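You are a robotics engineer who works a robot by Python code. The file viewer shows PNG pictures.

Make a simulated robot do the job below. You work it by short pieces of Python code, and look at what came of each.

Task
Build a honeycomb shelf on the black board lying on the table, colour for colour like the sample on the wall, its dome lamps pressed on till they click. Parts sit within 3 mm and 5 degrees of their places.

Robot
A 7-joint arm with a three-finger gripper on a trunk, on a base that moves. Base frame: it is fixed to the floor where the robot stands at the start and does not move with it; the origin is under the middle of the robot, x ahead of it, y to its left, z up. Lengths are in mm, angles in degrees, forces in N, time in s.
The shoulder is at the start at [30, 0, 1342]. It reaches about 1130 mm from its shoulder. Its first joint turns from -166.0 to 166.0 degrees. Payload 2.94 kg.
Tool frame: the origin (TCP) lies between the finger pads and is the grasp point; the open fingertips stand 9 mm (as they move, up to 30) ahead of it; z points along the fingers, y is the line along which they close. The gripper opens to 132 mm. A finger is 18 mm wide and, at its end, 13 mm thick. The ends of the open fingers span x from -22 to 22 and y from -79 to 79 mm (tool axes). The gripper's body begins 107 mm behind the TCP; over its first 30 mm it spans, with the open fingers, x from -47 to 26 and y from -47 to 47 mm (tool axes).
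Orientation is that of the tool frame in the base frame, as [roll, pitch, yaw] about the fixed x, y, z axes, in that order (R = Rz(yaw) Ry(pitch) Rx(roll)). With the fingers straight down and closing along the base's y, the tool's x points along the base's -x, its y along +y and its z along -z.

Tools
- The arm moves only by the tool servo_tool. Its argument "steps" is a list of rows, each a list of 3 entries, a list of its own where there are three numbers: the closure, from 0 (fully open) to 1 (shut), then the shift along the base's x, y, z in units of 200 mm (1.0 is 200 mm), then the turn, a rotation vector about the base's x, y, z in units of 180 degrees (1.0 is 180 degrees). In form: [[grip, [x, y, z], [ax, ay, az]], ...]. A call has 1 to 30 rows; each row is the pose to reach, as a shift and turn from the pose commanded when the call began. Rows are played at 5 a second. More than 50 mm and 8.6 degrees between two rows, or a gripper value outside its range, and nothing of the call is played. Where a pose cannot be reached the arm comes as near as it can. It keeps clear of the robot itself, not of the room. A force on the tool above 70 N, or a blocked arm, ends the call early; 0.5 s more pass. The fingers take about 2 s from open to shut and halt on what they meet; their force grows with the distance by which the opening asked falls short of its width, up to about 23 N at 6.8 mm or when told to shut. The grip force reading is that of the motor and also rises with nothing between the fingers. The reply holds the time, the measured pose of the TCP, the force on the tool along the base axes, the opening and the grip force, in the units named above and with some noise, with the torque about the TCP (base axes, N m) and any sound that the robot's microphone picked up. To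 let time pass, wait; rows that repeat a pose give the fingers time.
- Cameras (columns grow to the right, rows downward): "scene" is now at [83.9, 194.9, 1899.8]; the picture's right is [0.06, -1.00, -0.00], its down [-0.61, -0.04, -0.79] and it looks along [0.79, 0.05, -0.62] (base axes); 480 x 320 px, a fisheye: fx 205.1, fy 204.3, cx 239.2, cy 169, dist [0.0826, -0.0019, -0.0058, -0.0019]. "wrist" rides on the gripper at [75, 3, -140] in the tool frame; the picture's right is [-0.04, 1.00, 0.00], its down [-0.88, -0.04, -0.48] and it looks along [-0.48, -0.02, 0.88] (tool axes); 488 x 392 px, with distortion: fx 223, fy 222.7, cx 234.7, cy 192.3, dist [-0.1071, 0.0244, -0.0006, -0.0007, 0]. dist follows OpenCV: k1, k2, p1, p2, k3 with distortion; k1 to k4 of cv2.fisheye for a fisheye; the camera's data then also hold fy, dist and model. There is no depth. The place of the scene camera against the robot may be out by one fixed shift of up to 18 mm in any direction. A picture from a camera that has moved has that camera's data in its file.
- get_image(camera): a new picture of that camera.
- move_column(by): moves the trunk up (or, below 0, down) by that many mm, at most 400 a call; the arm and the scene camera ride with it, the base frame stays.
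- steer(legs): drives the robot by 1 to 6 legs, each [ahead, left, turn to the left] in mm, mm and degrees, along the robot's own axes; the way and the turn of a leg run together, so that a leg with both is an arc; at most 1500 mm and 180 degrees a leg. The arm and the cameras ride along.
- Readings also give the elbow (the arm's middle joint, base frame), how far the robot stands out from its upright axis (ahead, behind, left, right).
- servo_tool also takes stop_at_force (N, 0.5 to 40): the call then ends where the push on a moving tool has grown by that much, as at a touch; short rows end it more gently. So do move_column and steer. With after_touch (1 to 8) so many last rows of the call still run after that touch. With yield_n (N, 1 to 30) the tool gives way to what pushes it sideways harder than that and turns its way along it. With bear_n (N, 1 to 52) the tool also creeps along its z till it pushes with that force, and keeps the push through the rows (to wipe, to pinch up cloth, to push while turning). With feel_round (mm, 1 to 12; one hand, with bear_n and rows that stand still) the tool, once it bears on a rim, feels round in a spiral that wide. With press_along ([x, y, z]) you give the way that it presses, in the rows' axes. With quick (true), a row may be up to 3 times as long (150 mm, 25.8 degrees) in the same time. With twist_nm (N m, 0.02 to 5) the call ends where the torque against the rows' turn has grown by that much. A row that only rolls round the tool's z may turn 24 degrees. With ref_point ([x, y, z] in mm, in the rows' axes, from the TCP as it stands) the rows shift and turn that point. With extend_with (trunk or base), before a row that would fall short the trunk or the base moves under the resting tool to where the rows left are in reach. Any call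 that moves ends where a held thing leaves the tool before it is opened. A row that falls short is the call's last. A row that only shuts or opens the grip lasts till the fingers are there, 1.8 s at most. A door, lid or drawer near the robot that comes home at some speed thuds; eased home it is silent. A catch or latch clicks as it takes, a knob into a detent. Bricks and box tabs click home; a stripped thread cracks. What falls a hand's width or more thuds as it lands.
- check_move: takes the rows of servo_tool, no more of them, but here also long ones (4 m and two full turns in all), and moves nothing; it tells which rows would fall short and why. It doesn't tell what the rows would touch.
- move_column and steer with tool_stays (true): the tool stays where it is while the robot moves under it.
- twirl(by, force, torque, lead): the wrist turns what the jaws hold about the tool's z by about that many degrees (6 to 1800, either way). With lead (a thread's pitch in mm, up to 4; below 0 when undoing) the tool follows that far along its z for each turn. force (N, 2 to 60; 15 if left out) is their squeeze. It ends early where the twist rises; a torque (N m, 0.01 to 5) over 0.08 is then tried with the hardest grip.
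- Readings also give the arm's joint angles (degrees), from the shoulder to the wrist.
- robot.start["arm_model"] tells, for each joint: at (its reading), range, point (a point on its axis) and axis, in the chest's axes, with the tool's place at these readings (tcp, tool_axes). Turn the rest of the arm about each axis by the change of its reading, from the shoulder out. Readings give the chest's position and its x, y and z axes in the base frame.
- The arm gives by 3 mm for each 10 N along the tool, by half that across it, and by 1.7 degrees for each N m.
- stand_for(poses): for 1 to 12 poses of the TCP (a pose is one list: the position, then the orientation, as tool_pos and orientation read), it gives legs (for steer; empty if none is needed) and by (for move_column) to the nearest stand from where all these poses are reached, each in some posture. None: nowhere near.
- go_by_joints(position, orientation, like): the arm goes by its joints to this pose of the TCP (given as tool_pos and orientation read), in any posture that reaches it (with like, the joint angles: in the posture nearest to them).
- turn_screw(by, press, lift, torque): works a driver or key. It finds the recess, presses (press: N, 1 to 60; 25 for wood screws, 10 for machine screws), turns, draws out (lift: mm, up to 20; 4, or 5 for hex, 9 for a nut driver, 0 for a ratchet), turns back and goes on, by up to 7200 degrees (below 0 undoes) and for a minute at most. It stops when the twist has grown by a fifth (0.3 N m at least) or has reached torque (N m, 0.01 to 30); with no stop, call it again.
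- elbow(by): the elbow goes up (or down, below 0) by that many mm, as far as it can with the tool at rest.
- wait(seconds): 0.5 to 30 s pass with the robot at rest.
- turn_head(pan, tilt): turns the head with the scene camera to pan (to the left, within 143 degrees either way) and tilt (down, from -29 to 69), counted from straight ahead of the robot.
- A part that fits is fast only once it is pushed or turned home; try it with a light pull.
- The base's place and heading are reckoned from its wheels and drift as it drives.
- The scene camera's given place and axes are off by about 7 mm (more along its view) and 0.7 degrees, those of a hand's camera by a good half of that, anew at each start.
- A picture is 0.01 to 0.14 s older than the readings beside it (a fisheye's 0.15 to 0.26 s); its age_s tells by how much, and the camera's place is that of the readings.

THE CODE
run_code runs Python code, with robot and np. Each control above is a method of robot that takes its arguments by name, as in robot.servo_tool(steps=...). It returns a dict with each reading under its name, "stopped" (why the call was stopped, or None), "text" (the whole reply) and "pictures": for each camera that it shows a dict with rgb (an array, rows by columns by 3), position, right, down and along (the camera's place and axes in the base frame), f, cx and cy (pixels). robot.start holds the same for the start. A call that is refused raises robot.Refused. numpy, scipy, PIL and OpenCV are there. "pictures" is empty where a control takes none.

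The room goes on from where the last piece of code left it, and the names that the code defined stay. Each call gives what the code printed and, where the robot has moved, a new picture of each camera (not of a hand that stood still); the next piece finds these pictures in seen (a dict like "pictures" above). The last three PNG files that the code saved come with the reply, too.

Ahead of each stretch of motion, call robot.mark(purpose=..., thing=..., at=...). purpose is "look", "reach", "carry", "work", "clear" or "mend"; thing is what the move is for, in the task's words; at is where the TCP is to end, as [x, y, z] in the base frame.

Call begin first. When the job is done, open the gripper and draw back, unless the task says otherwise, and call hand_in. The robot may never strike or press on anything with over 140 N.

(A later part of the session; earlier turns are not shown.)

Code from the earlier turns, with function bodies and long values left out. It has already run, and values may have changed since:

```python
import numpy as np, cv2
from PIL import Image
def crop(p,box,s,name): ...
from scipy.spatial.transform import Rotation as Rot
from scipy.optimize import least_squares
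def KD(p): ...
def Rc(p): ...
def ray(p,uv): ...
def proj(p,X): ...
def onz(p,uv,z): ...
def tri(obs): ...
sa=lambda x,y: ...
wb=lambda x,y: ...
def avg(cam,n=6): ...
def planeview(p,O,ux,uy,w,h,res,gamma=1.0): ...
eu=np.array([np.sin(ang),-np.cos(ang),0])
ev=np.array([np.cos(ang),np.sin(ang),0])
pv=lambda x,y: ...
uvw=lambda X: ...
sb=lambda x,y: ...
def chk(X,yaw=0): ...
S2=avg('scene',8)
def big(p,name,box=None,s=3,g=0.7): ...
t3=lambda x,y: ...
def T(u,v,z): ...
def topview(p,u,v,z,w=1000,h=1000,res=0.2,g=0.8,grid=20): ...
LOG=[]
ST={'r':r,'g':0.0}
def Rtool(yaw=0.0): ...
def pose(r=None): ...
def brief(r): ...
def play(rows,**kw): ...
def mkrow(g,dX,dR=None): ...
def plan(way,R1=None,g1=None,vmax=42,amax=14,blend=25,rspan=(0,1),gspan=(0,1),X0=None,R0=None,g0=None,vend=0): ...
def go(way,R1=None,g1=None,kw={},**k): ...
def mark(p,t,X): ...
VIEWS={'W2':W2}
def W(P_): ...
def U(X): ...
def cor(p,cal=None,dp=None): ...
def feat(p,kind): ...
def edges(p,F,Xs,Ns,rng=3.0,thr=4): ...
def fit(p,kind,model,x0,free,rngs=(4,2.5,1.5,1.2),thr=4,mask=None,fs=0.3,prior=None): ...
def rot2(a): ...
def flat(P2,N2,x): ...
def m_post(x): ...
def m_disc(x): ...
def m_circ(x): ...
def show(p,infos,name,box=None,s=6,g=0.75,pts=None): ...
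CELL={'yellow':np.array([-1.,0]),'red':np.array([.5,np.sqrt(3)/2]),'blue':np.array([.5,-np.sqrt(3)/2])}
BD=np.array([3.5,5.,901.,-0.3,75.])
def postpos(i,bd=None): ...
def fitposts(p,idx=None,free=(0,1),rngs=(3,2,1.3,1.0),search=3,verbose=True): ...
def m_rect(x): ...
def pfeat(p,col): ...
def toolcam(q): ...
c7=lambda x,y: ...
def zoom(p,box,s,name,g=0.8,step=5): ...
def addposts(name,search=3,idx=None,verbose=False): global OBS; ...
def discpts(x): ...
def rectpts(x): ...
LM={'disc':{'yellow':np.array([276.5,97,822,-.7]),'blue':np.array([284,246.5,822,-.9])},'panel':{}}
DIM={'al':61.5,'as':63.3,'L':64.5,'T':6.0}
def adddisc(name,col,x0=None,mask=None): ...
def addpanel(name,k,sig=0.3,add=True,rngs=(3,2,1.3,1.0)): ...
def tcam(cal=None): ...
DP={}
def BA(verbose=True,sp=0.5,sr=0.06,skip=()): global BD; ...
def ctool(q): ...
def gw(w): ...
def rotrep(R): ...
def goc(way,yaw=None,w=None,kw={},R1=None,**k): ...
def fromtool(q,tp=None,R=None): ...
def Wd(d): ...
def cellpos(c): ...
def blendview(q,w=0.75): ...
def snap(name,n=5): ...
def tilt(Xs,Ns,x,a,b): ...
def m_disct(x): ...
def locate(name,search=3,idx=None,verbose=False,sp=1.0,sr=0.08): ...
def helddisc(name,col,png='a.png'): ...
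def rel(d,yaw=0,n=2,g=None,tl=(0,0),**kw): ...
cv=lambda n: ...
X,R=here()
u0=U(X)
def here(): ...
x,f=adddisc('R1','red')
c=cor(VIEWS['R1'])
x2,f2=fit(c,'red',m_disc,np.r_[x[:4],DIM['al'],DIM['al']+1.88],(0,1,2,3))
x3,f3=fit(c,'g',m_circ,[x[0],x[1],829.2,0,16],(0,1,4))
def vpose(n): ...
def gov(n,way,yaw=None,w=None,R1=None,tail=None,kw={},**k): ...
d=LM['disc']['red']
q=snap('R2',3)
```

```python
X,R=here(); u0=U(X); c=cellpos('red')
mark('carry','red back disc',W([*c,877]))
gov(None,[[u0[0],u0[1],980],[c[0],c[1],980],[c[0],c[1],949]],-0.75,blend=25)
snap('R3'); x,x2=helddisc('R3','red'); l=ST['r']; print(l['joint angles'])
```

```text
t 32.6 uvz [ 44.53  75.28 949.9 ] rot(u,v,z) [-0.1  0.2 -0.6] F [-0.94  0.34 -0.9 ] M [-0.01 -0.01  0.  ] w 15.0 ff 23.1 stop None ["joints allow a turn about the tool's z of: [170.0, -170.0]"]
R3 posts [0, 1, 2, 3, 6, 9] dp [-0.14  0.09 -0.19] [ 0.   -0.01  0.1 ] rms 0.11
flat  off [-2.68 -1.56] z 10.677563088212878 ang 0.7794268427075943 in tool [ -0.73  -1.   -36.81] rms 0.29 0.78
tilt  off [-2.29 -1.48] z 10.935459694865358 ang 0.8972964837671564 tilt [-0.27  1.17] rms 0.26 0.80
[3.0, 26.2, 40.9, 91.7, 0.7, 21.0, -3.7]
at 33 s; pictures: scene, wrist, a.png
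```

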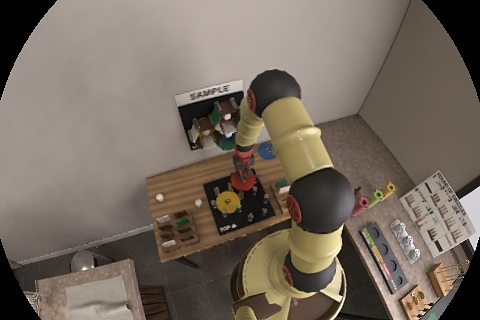

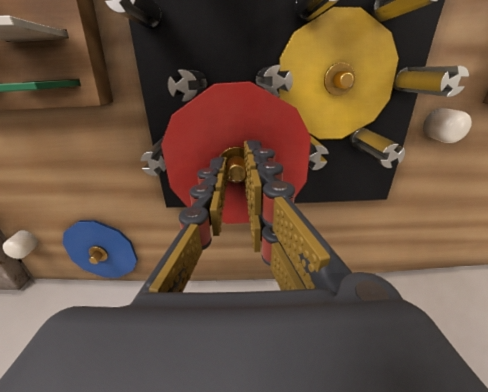

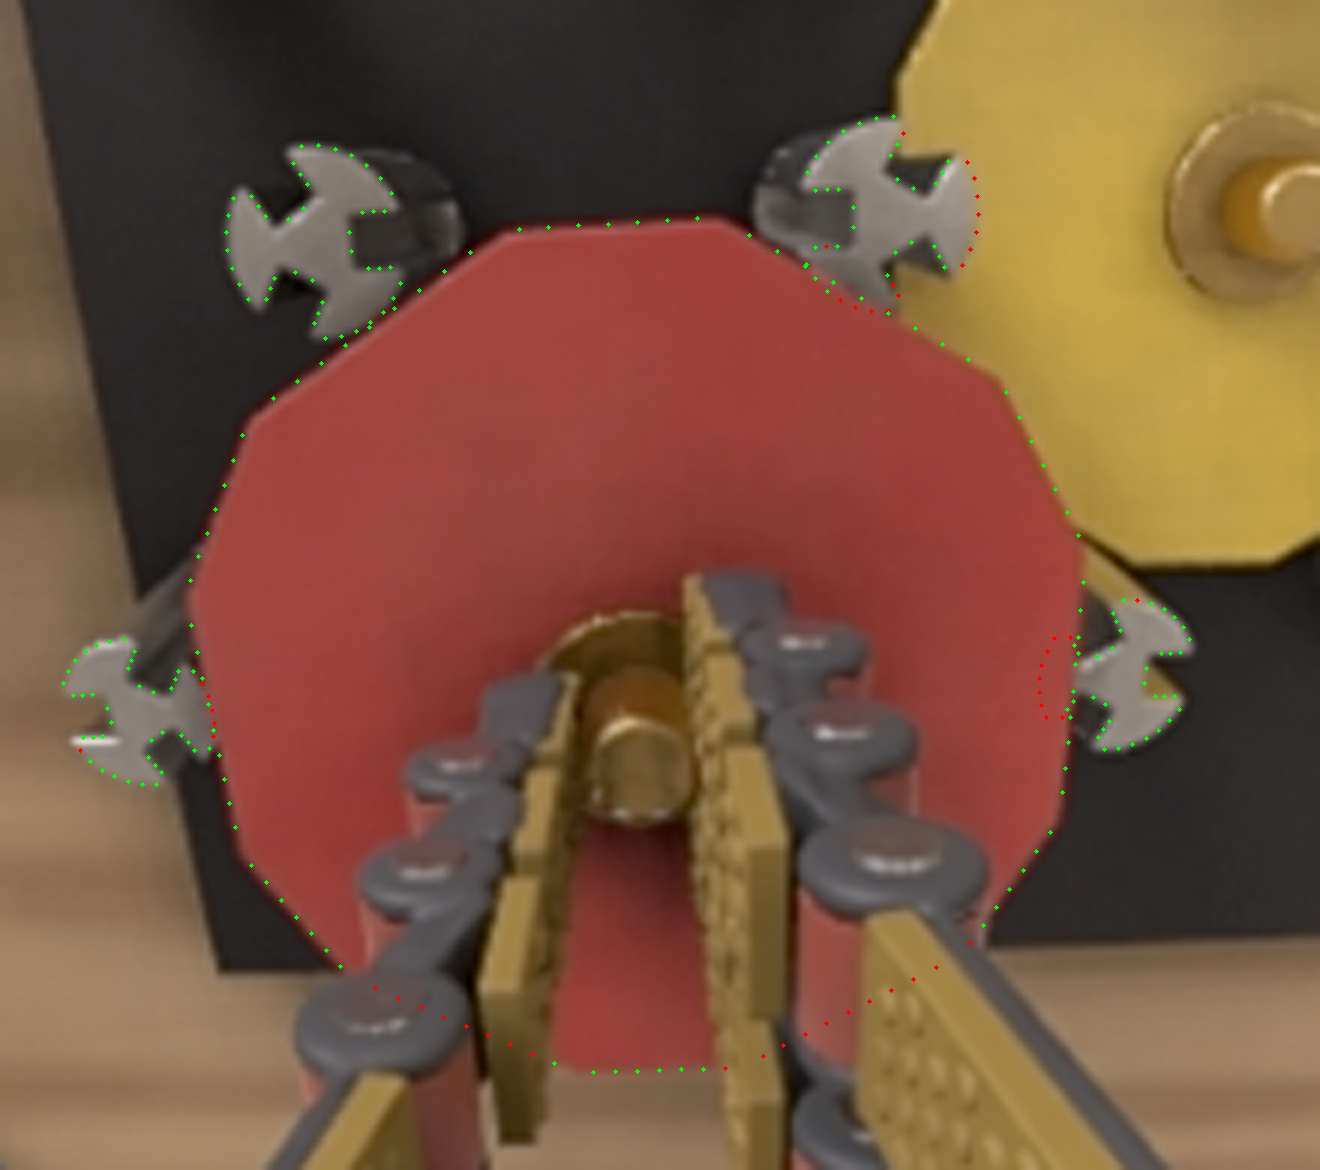

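```python
snap('R3b'); x,x2=helddisc('R3b','red')
cp=cellpos('red'); xm=(x+x2)/2
rel([cp[0]-xm[0],cp[1]-xm[1],BD[2]+6-xm[2]],BD[3]-xm[3],n=3)
snap('R4'); x,x2=helddisc('R4','red'); l=ST['r']; print(l['joint angles'])
```

```text
R3b posts [0, 1, 2, 3, 6, 9] dp [-0.14  0.09 -0.19] [ 0.   -0.01  0.1 ] rms 0.11
flat  off [-2.67 -1.58] z 10.7477387878331 ang 0.6996363468199187 in tool [ -0.72  -1.02 -36.74] rms 0.29 0.79
tilt  off [-2.3  -1.51] z 10.991885494767871 ang 0.8126002521096484 tilt [-0.22  1.12] rms 0.26 0.81
t 33.6 uvz [ 45.89  76.58 943.2 ] rot(u,v,z) [-0.2  0.3 -1.1] F [-0.36  0.61 -1.4 ] M [0.   0.01 0.01] w 15.0 ff 22.7 stop None ["joints allow a turn about the tool's z of: [170.0, -170.0]"]
R4 posts [0, 1, 2, 3, 6, 9] dp [-0.3   0.63  0.28] [ 0.02 -0.01  0.08] rms 0.10
flat  off [-0.75 -0.3 ] z 5.314647352882275 ang 0.35640685648462334 in tool [ -0.7   -1.1  -36.69] rms 0.28 0.77
tilt  off [-0.54 -0.25] z 5.478116152297275 ang 0.29777567495202384 tilt [-0.31  0.65] rms 0.26 0.78
[3.2, 27.0, 41.0, 91.1, 0.5, 20.8, -3.2]
at 34 s; pictures: scene, wrist, a.png
```

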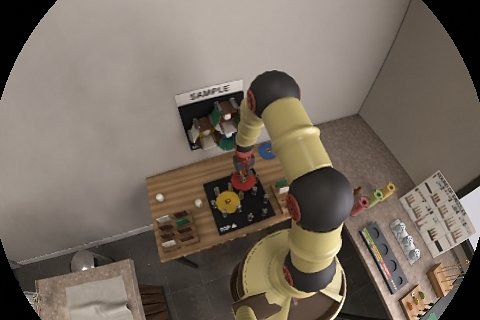

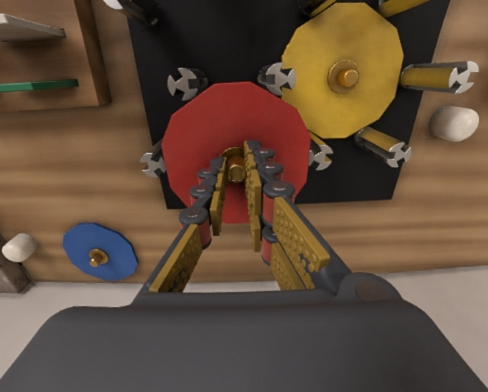

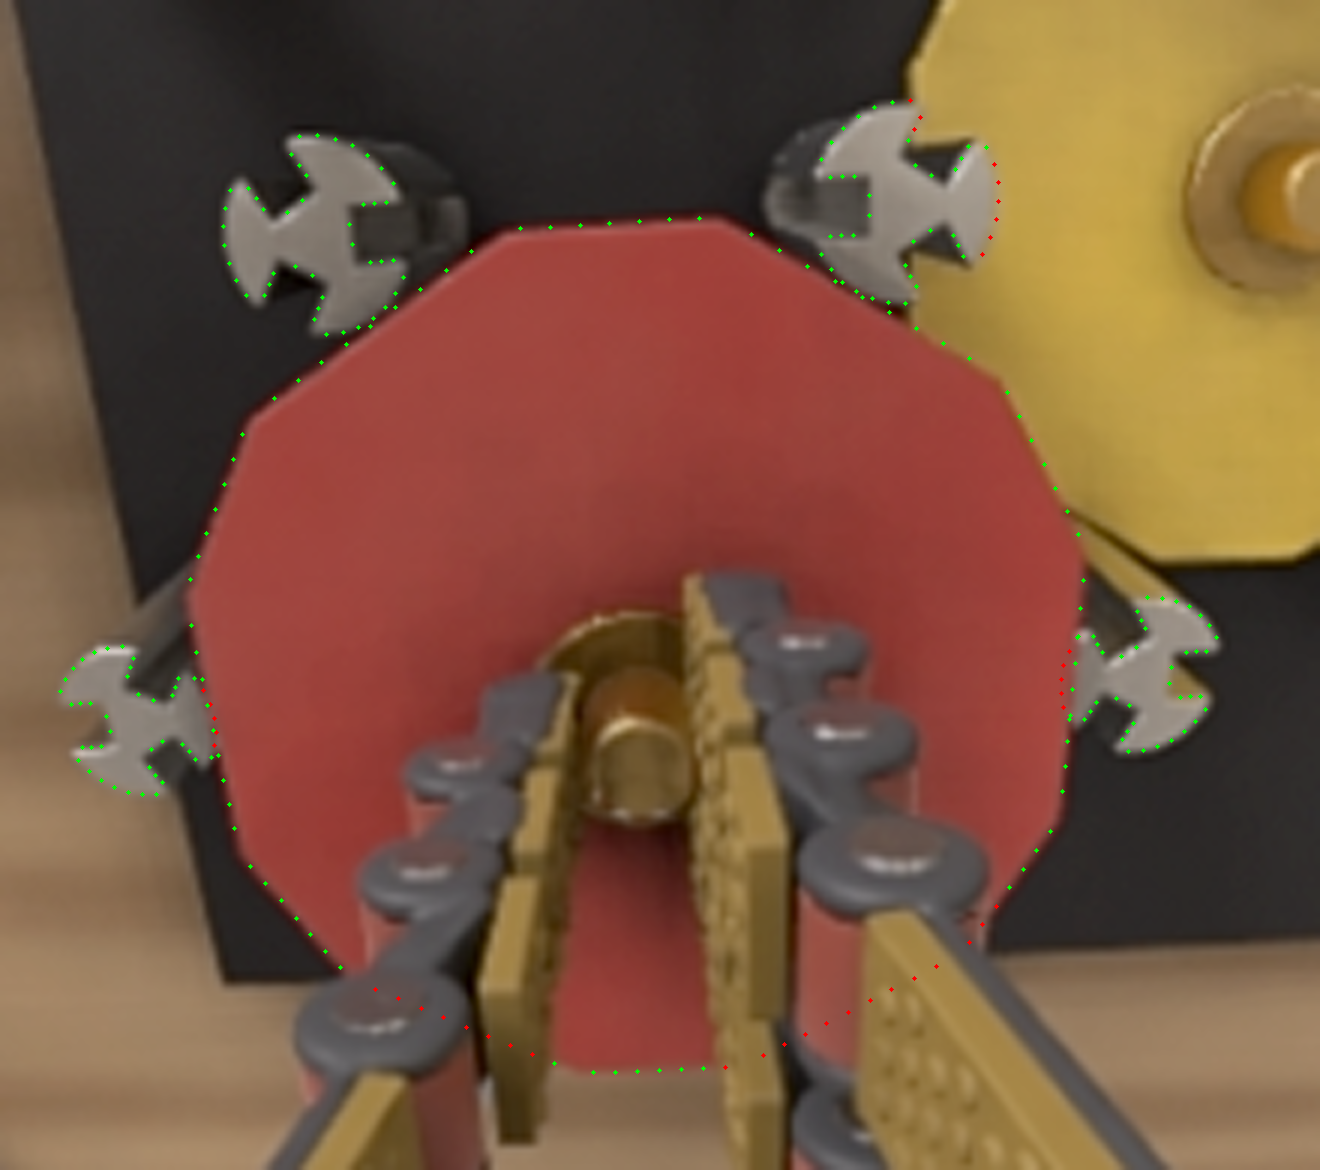

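```python
def slide(dx,depth,force=3.5,g=1,yaw=0,first=(0.7,2.5,5),step=5.0,over=4):
    zs=list(first); 
    while zs[-1]+step<depth-3: zs.append(zs[-1]+step)
    while zs[-1]<depth+over: zs.append(zs[-1]+2.0)
    Rz=Rot.from_rotvec([0,0,yaw],degrees=True)
    return play([mkrow(g,Wd([dx[0],dx[1],-z]),Rz) for z in zs],stop_at_force=force)
slide([0.45,0.25],66.5,yaw=-0.2)
snap('R5'); x,x2=helddisc('R5','red'); big(VIEWS['R5'],'b.png')
```

```text
t 38.1 uvz [ 45.62  77.17 877.6 ] rot(u,v,z) [-0.4  0.  -1.4] F [-0.48  0.53 -0.5 ] M [-0.   -0.01  0.01] w 14.7 ff 22.6 stop stopped in row 20: the force on the tool changed by as much as was asked; the commanded pose now lies on the row's line, as far along as the tool got ["joints allow a turn about the tool's z of: [170.0, -170.0]", "stopped in row 20: the force on the tool changed by as much as was asked; the commanded pose now lies on the row's line, as far along as the tool got"]
R5 posts [1, 2, 6, 9] dp [-0.14 -0.25 -0.31] [ 0.07  0.03 -0.08] rms 0.04
flat  off [-0.45  0.7 ] z -60.60184980079009 ang -0.01512183270549805 in tool [ -0.78  -0.8  -36.16] rms 0.26 0.75
tilt  off [-0.47  0.72] z -60.393114961525725 ang 0.011022318713353463 tilt [-0.38 -0.06] rms 0.25 0.75
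at 38 s; pictures: scene, wrist, a.png, b.png
```

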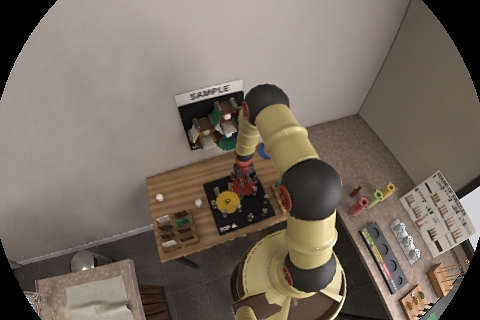

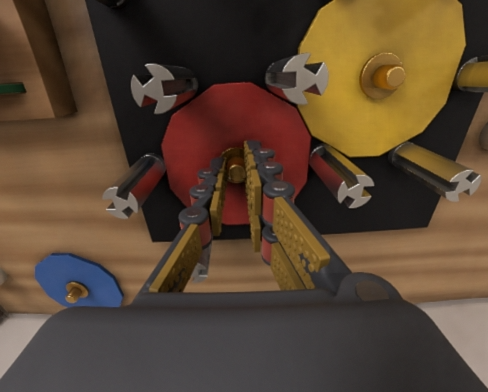

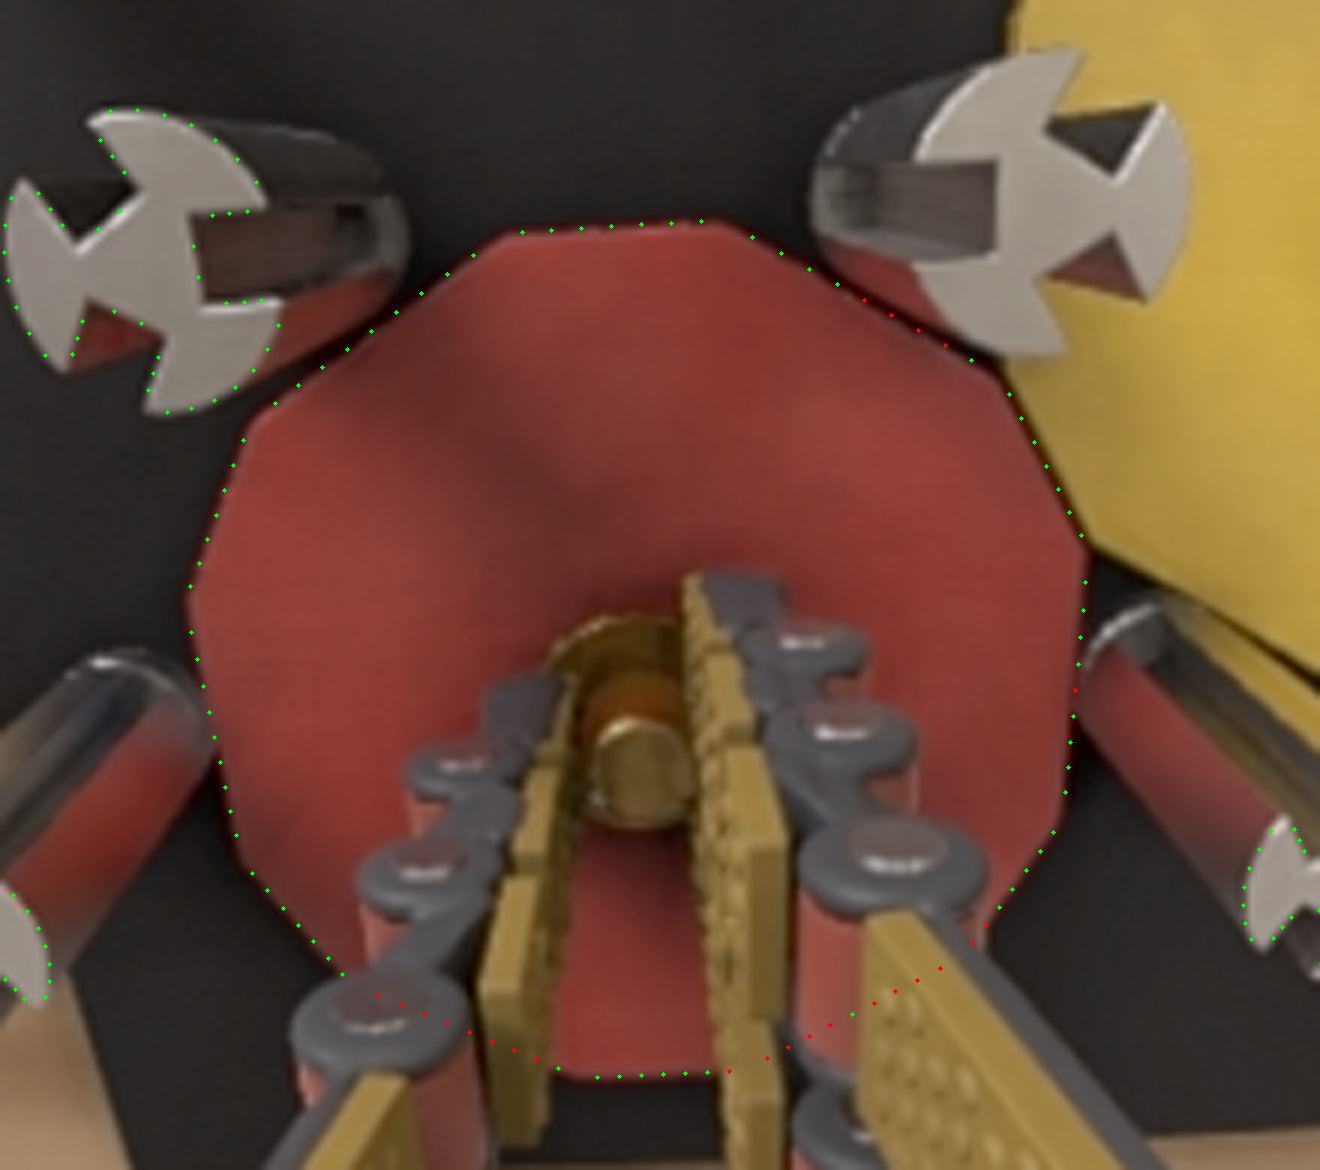

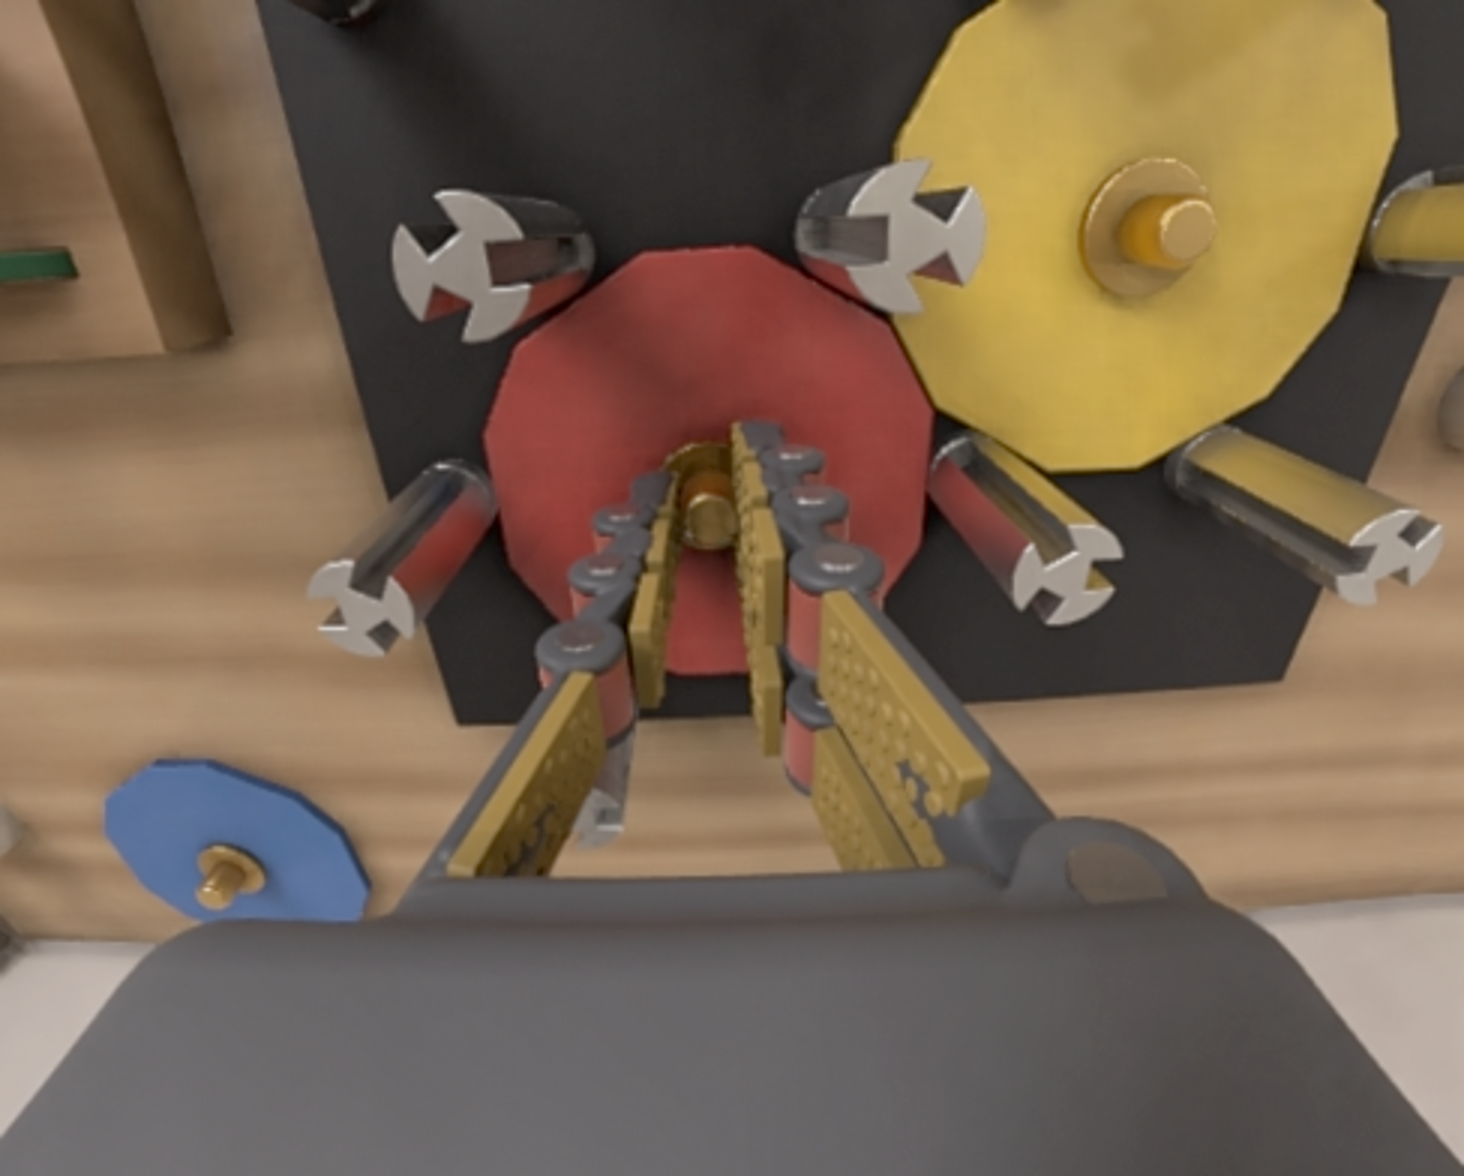

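```python
for l in LOG:
    x,y,h=l['robot x, y, heading']; t=np.array(l['tool_pos']); a=(t[0]-x)*np.cos(np.radians(h))+(t[1]-y)*np.sin(np.radians(h))
    print(round(l['joint angles'][0]),round(l['stands out'][0]-a,1),end=' | ')
print()
zoom(VIEWS['W2'],(295,240,488,392),7,'a.png',step=10); zoom(VIEWS['R1'],(0,250,120,392),7,'b.png',step=10); zoom(S2,(280,50,350,170),9,'c.png',step=10)
```

```text
26 67.6 | 26 67.7 | 26 67.4 | -11 58.9 | -11 59.9 | -11 59.5 | -11 59.0 | -11 58.2 | -11 56.7 | -11 57.2 | -31 68.1 | -31 66.1 | 3 56.1 | 3 55.7 | 3 55.2 |
at 38 s; pictures: a.png, b.png, c.png
```

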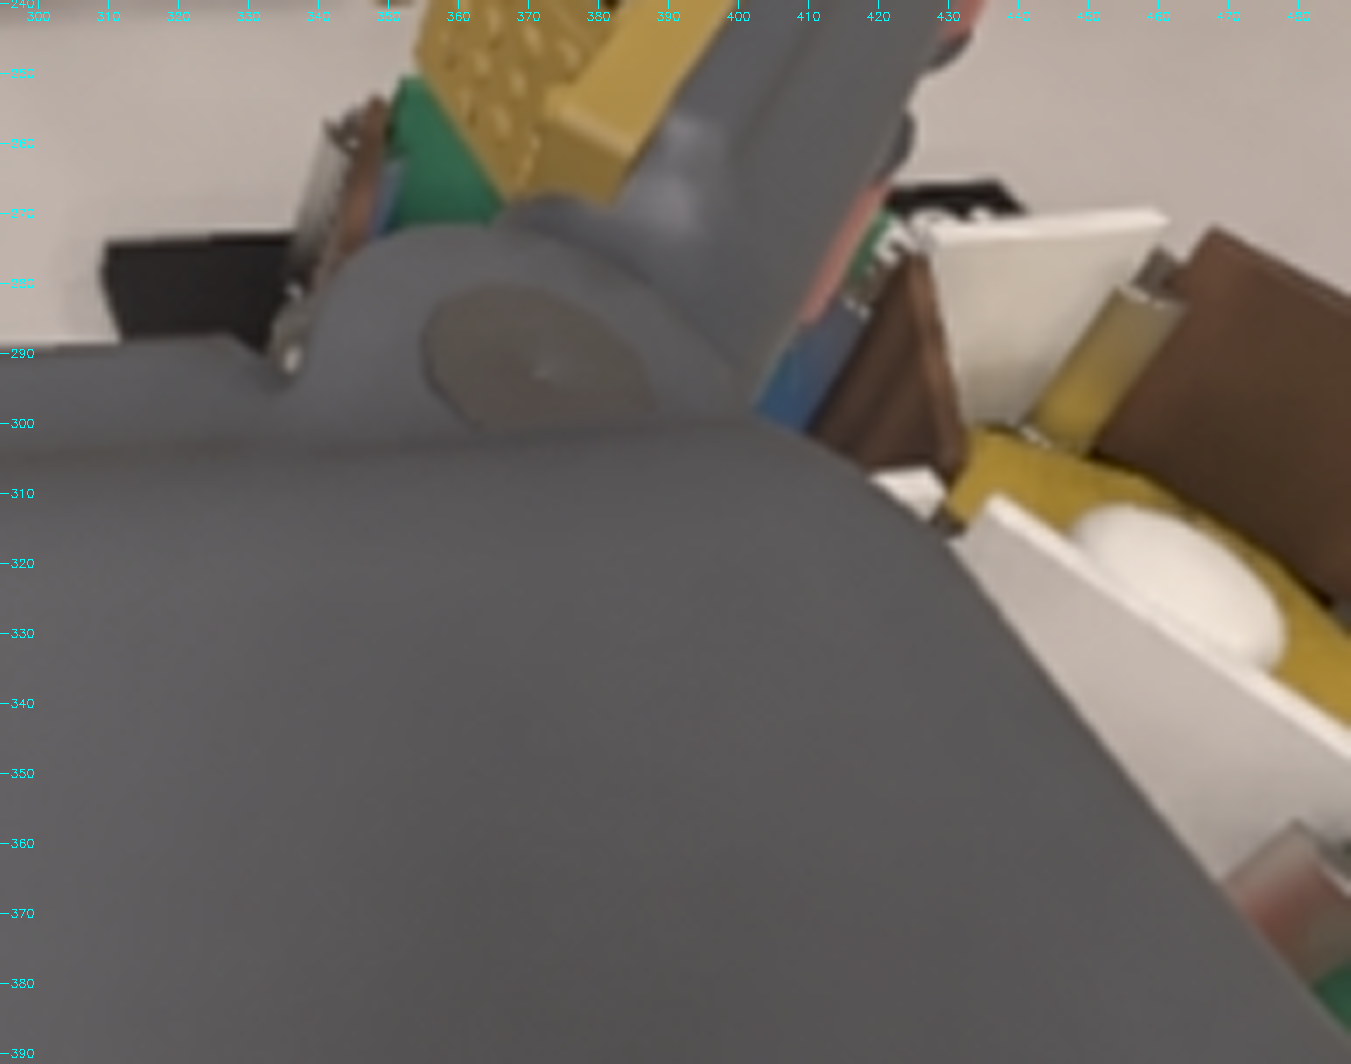

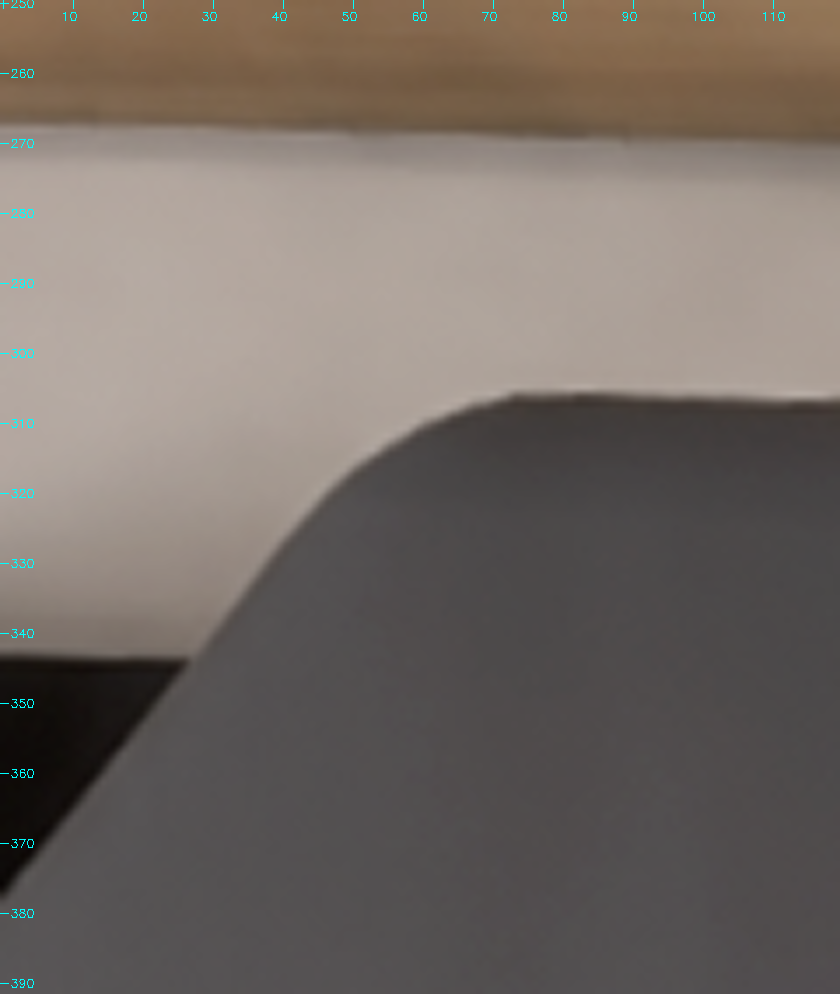

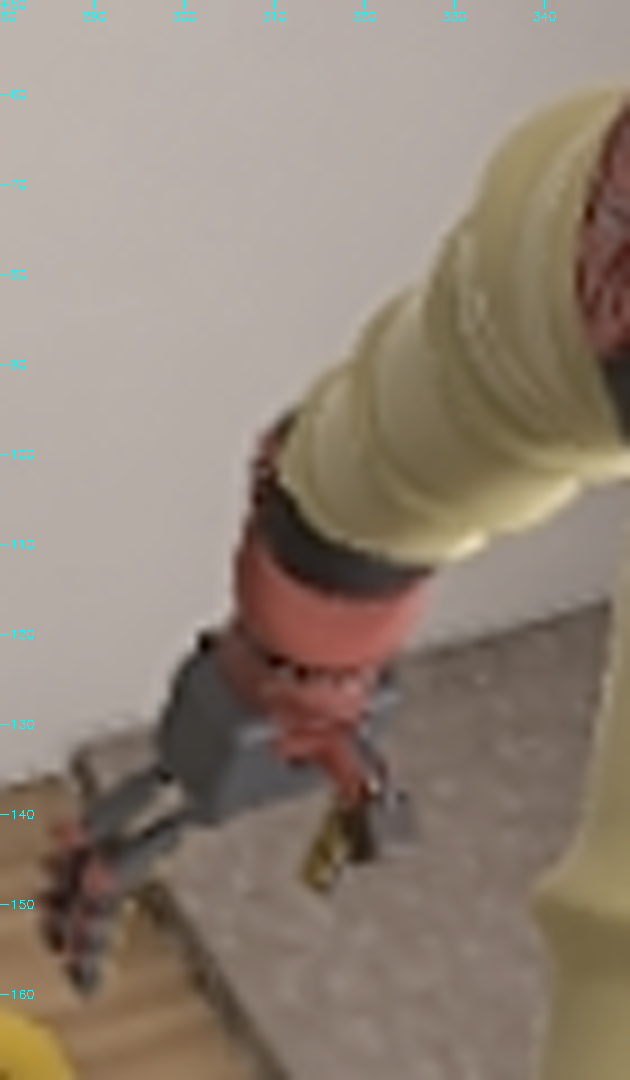

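```python
def vz_line(n,uv):
    c=cv(n); d=ray(c,uv)[0]; o=U(c['position']); return o,np.array([d@eu,d@ev,d[2]])
a=np.radians(BD[3])
def res(y): 
    out=[]
    for n,uv in [('W2',(310,274.3)),('W2',(335,272.8)),('W2',(437,265.5)),('R1',(2,343.3)),('R1',(25,343.8))]:
        o,d=vz_line(n,uv); t=(y[1]-o[2])/d[2]; q=o+t*d; out.append(q[1]-np.tan(a)*q[0]-y[0])
    return out
s=least_squares(res,[330,970]); print('wall v,z of the lower edge',s.x,s.fun)
print('corners',U(onz(cv('W2'),[(309.5,274.3),(437.5,265.5)],s.x[1])))
print('table far edge',U(onz(cv('R1'),[(10,267.3),(110,269.3)],819.5)),U(onz(cv('Y1'),[t3(520,814),t3(880,807),t3(1400,778)],819.5)))
```

```text
wall v,z of the lower edge [326.61 953.11] [ 0.02 -0.27  0.26  0.03 -0.03]
corners [[ 141.07  324.97  953.11]
 [-171.06  328.89  953.11]]
table far edge [[124.07 333.53 819.5 ]
 [-81.08 334.93 819.5 ]] [[ 397.22  330.51  819.5 ]
 [ 184.9   332.93  819.5 ]
 [-151.42  338.89  819.5 ]]
at 38 s; pictures: none, as the robot has not moved
```

```python
# edges: (cell, k): between posts at 60k and 60(k+1); k=0 UR,1 top,2 UL,3 LL,4 bottom,5 LR
PLAN={('red',0):'brown',('red',1):'brown',('red',2):'green',('red',3):'white',('red',4):'white',('red',5):'green',
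      ('yellow',1):'brown',('yellow',2):'white',('yellow',3):'brown',('yellow',4):'white',('yellow',5):'brown',
      ('blue',0):'white',('blue',3):'green',('blue',4):'green',('blue',5):'brown'}
COL={'brown':(125,75,50),'green':(30,140,80),'white':(235,235,230),'red':(190,40,40),'yellow':(215,180,30),'blue':(50,90,180)}
def samp(q,h): 
    u=4.5+q[0]*75; return W([u,326.6+np.tan(np.radians(BD[3]))*u-h,1113+q[1]*75])
def render(c,box,s):
    polys=[]
    for (cell,k),col in PLAN.items():
        a=CELL[cell]+rot2(60*k)@[1,0]; b=CELL[cell]+rot2(60*k+60)@[1,0]; a,b=a+(b-a)*.07,b+(a-b)*.07
        for i in range(6):
            for j in range(6):
                p0=a+(b-a)*i/6;p1=a+(b-a)*(i+1)/6; h0=5+j*14;h1=h0+14; polys.append((np.array([samp(p0,h0),samp(p1,h0),samp(p1,h1),samp(p0,h1)]),tuple(int(x*(1 if j==5 else .8)) for x in COL[col]),0))
    for cell in CELL: polys.append((np.array([samp(CELL[cell]+rot2(30*k+15)@[.86,0],4) for k in range(12)]),COL[cell],1e4))
    im=np.full(((box[3]-box[1])*s,(box[2]-box[0])*s,3),60,np.uint8)
    for X,col,b in sorted(polys,key=lambda t:-np.linalg.norm(t[0].mean(0)-c['position'])-t[2]):
        if (((X-c['position'])@Rc(c))[:,2]<20).any(): continue
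        uv=proj(c,X)
        if np.abs(uv).max()<900: cv2.fillPoly(im,[np.round((uv-box[:2]+.5)*s).astype(np.int32)],col)
    return im
for nm,c,box,s in (('a.png',S2,(175,88,255,160),9),('b.png',cv('W2'),(300,240,488,392),4)):
    Image.fromarray(np.hstack([zoom(c,box,s,None,0.7,step=20),render(c,box,s)])).save(nm)
S3=avg('scene',8); Image.fromarray(np.hstack([zoom(S3,(175,88,255,160),9,None,0.7,step=20),render(S3,(175,88,255,160),9)])).save('c.png')
from collections import Counter; print(Counter(PLAN.values()))
```

```text
Counter({'brown': 6, 'white': 5, 'green': 4})
at 38 s; pictures: a.png, b.png, c.png
```

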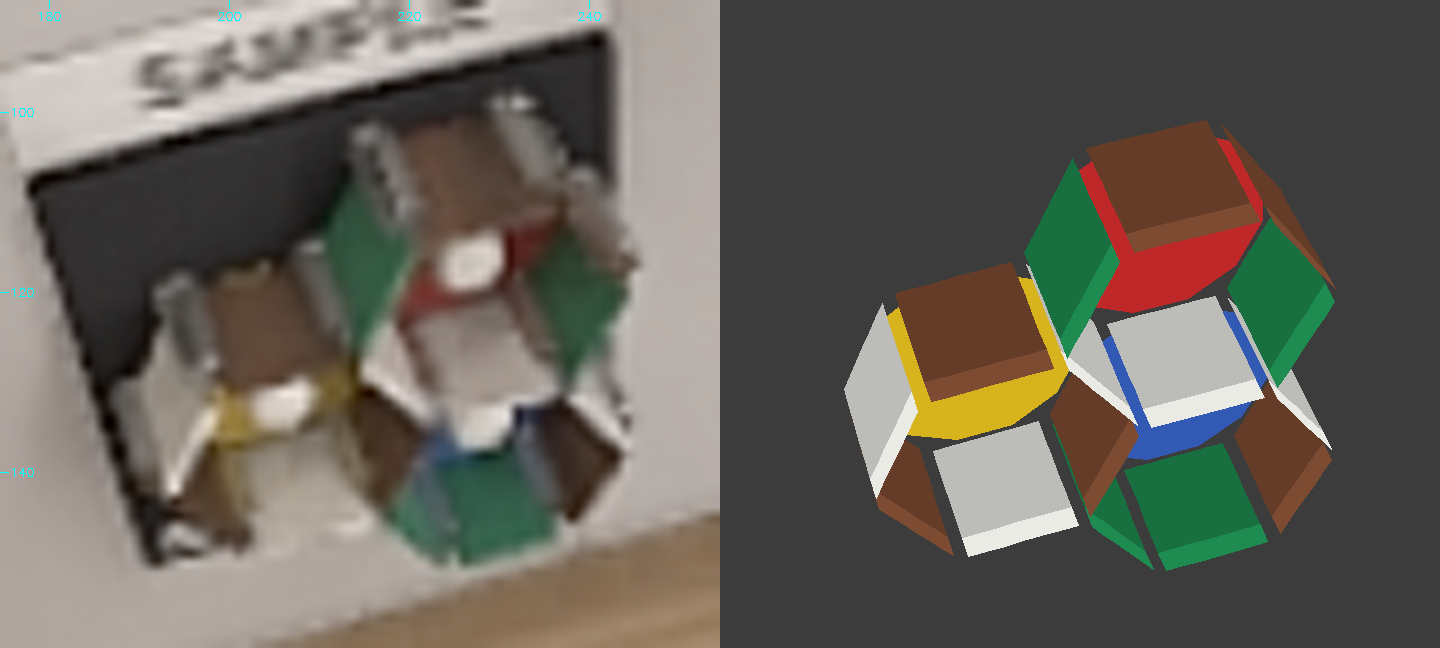

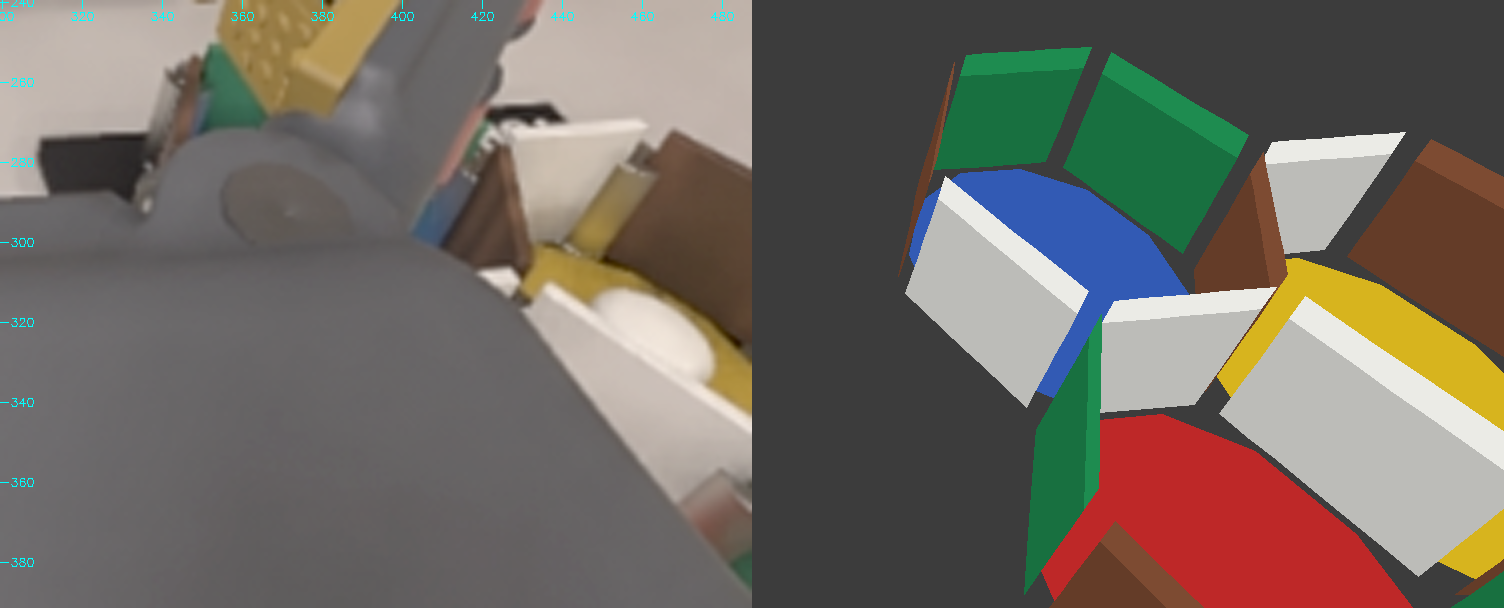

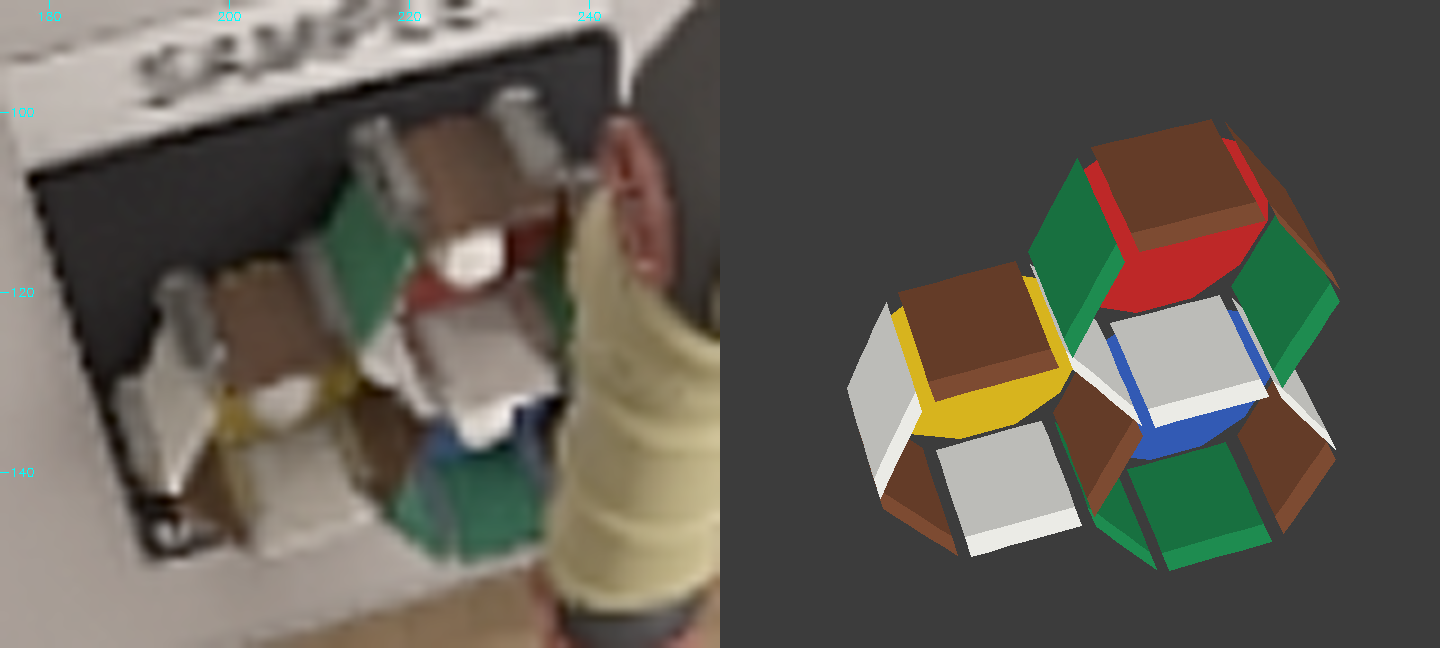

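```python
X,R=here(); u0=U(X); d=LM['disc']['blue']
mark('clear','red back disc',W([u0[0],u0[1],960]))
play([mkrow(gw(32),[0,0,0])])
mark('reach','blue back disc',W([d[0],d[1],861]))
gov(None,[[u0[0],u0[1],962],[255,150,962],[d[0],d[1],925],[d[0],d[1],895]],-0.7,blend=30)
q=snap('B1'); c=cor(q); x,f=adddisc('B1','blue'); print(U(q['X']),ST['r']['stands out'])
x2,f2=fit(c,'blue',m_disc,np.r_[x[:4],DIM['al'],DIM['al']+1.88],(0,1,2,3)); print(x2,f2['rms'])
show(c,[f],'a.png',(0,0,488,310),3)
```

```text
t 39.1 uvz [ 46.01  77.48 877.5 ] rot(u,v,z) [-0.3  0.1 -1.4] F [-0.36  0.2   0.5 ] M [ 0.01  0.01 -0.02] w 32.2 ff 0.0 stop None ['mean force: [-0.36, -0.03, -0.07]', "joints allow a turn about the tool's z of: [170.0, -170.0]"]
t 43.0 uvz [285.68 254.19 896.  ] rot(u,v,z) [ 0.2  0.3 -0.9] F [-0.1   0.02 -0.1 ] M [-0.02  0.    0.06] w 32.2 ff 0.0 stop None ["joints allow a turn about the tool's z of: [190.0, -150.0]"]
B1 blue [286.26 255.12 822.98  -0.74  62.3   64.21] rms 0.16 frac 0.77
[285.79 254.12 896.12] [788.0, 296.0, 271.0, 325.0]
[286.26 255.13 822.95  -0.74  62.33  64.21] 0.16411688541589778
at 43 s; pictures: scene, wrist, a.png
```

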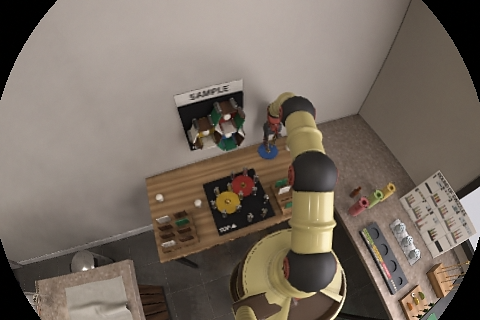

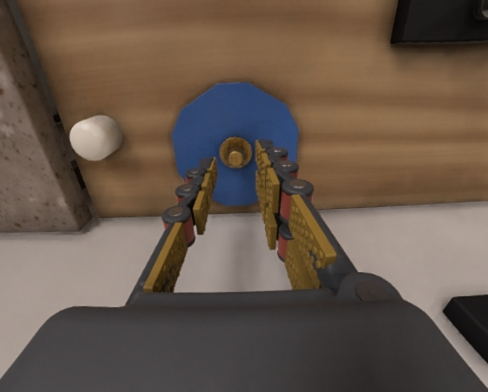

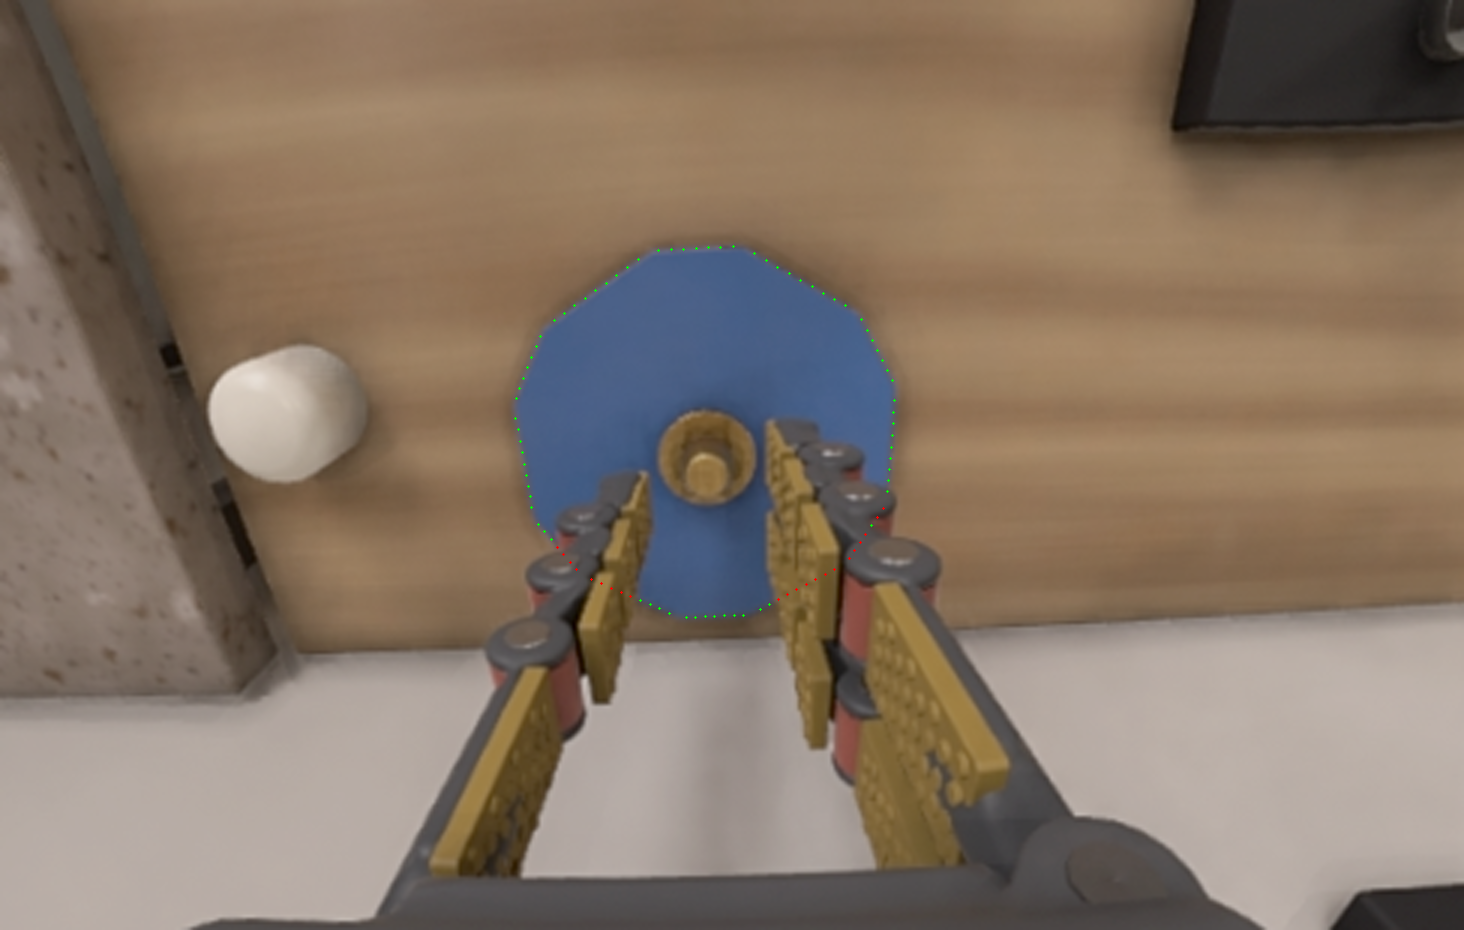

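```python
r=gov('B1',[[x2[0],x2[1],875],[x2[0],x2[1],860.3]],-0.74,25,tail=1,vmax=16,amax=6,gspan=(.3,1))
assert 13.5<r['gripper_width']<17
X,R=here(); u0=U(X); c=cellpos('blue')
mark('carry','blue back disc',W([*c,877]))
gov(None,[[u0[0],u0[1]-2,900],[265,160,978],[c[0],c[1],978],[c[0],c[1],948]],-0.7,blend=25)
snap('B2'); x,x2=helddisc('B2','blue'); l=ST['r']; print(l['joint angles'])
```

```text
t 45.1 uvz [288.45 254.93 859.  ] rot(u,v,z) [-0.2  0.2 -0.4] F [-0.34  0.29  1.1 ] M [-0.02  0.    0.01] w 15.1 ff 22.1 stop None ["joints allow a turn about the tool's z of: [190.0, -150.0]"]
t 49.2 uvz [ 43.05 -50.4  946.  ] rot(u,v,z) [ 0.2 -0.  -0.8] F [-0.22  0.36 -1.3 ] M [ 0.02 -0.   -0.01] w 15.1 ff 23.1 stop None ["joints allow a turn about the tool's z of: [170.0, -170.0]"]
B2 posts [2, 3, 4, 5, 10, 11, 12] dp [0.25 0.14 0.32] [ 0.03 -0.03 -0.03] rms 0.05
flat  off [-0.97  4.62] z 8.75215782939074 ang -0.34619022874417804 in tool [ -0.32   1.22 -35.8 ] rms 0.20 0.80
tilt  off [-0.98  4.58] z 8.39376307701923 ang -0.2570253188826187 tilt [ 0.68 -0.13] rms 0.17 0.81
[4.1, 14.6, 49.6, 106.7, 0.3, 8.5, -4.1]
at 49 s; pictures: scene, wrist, a.png
```

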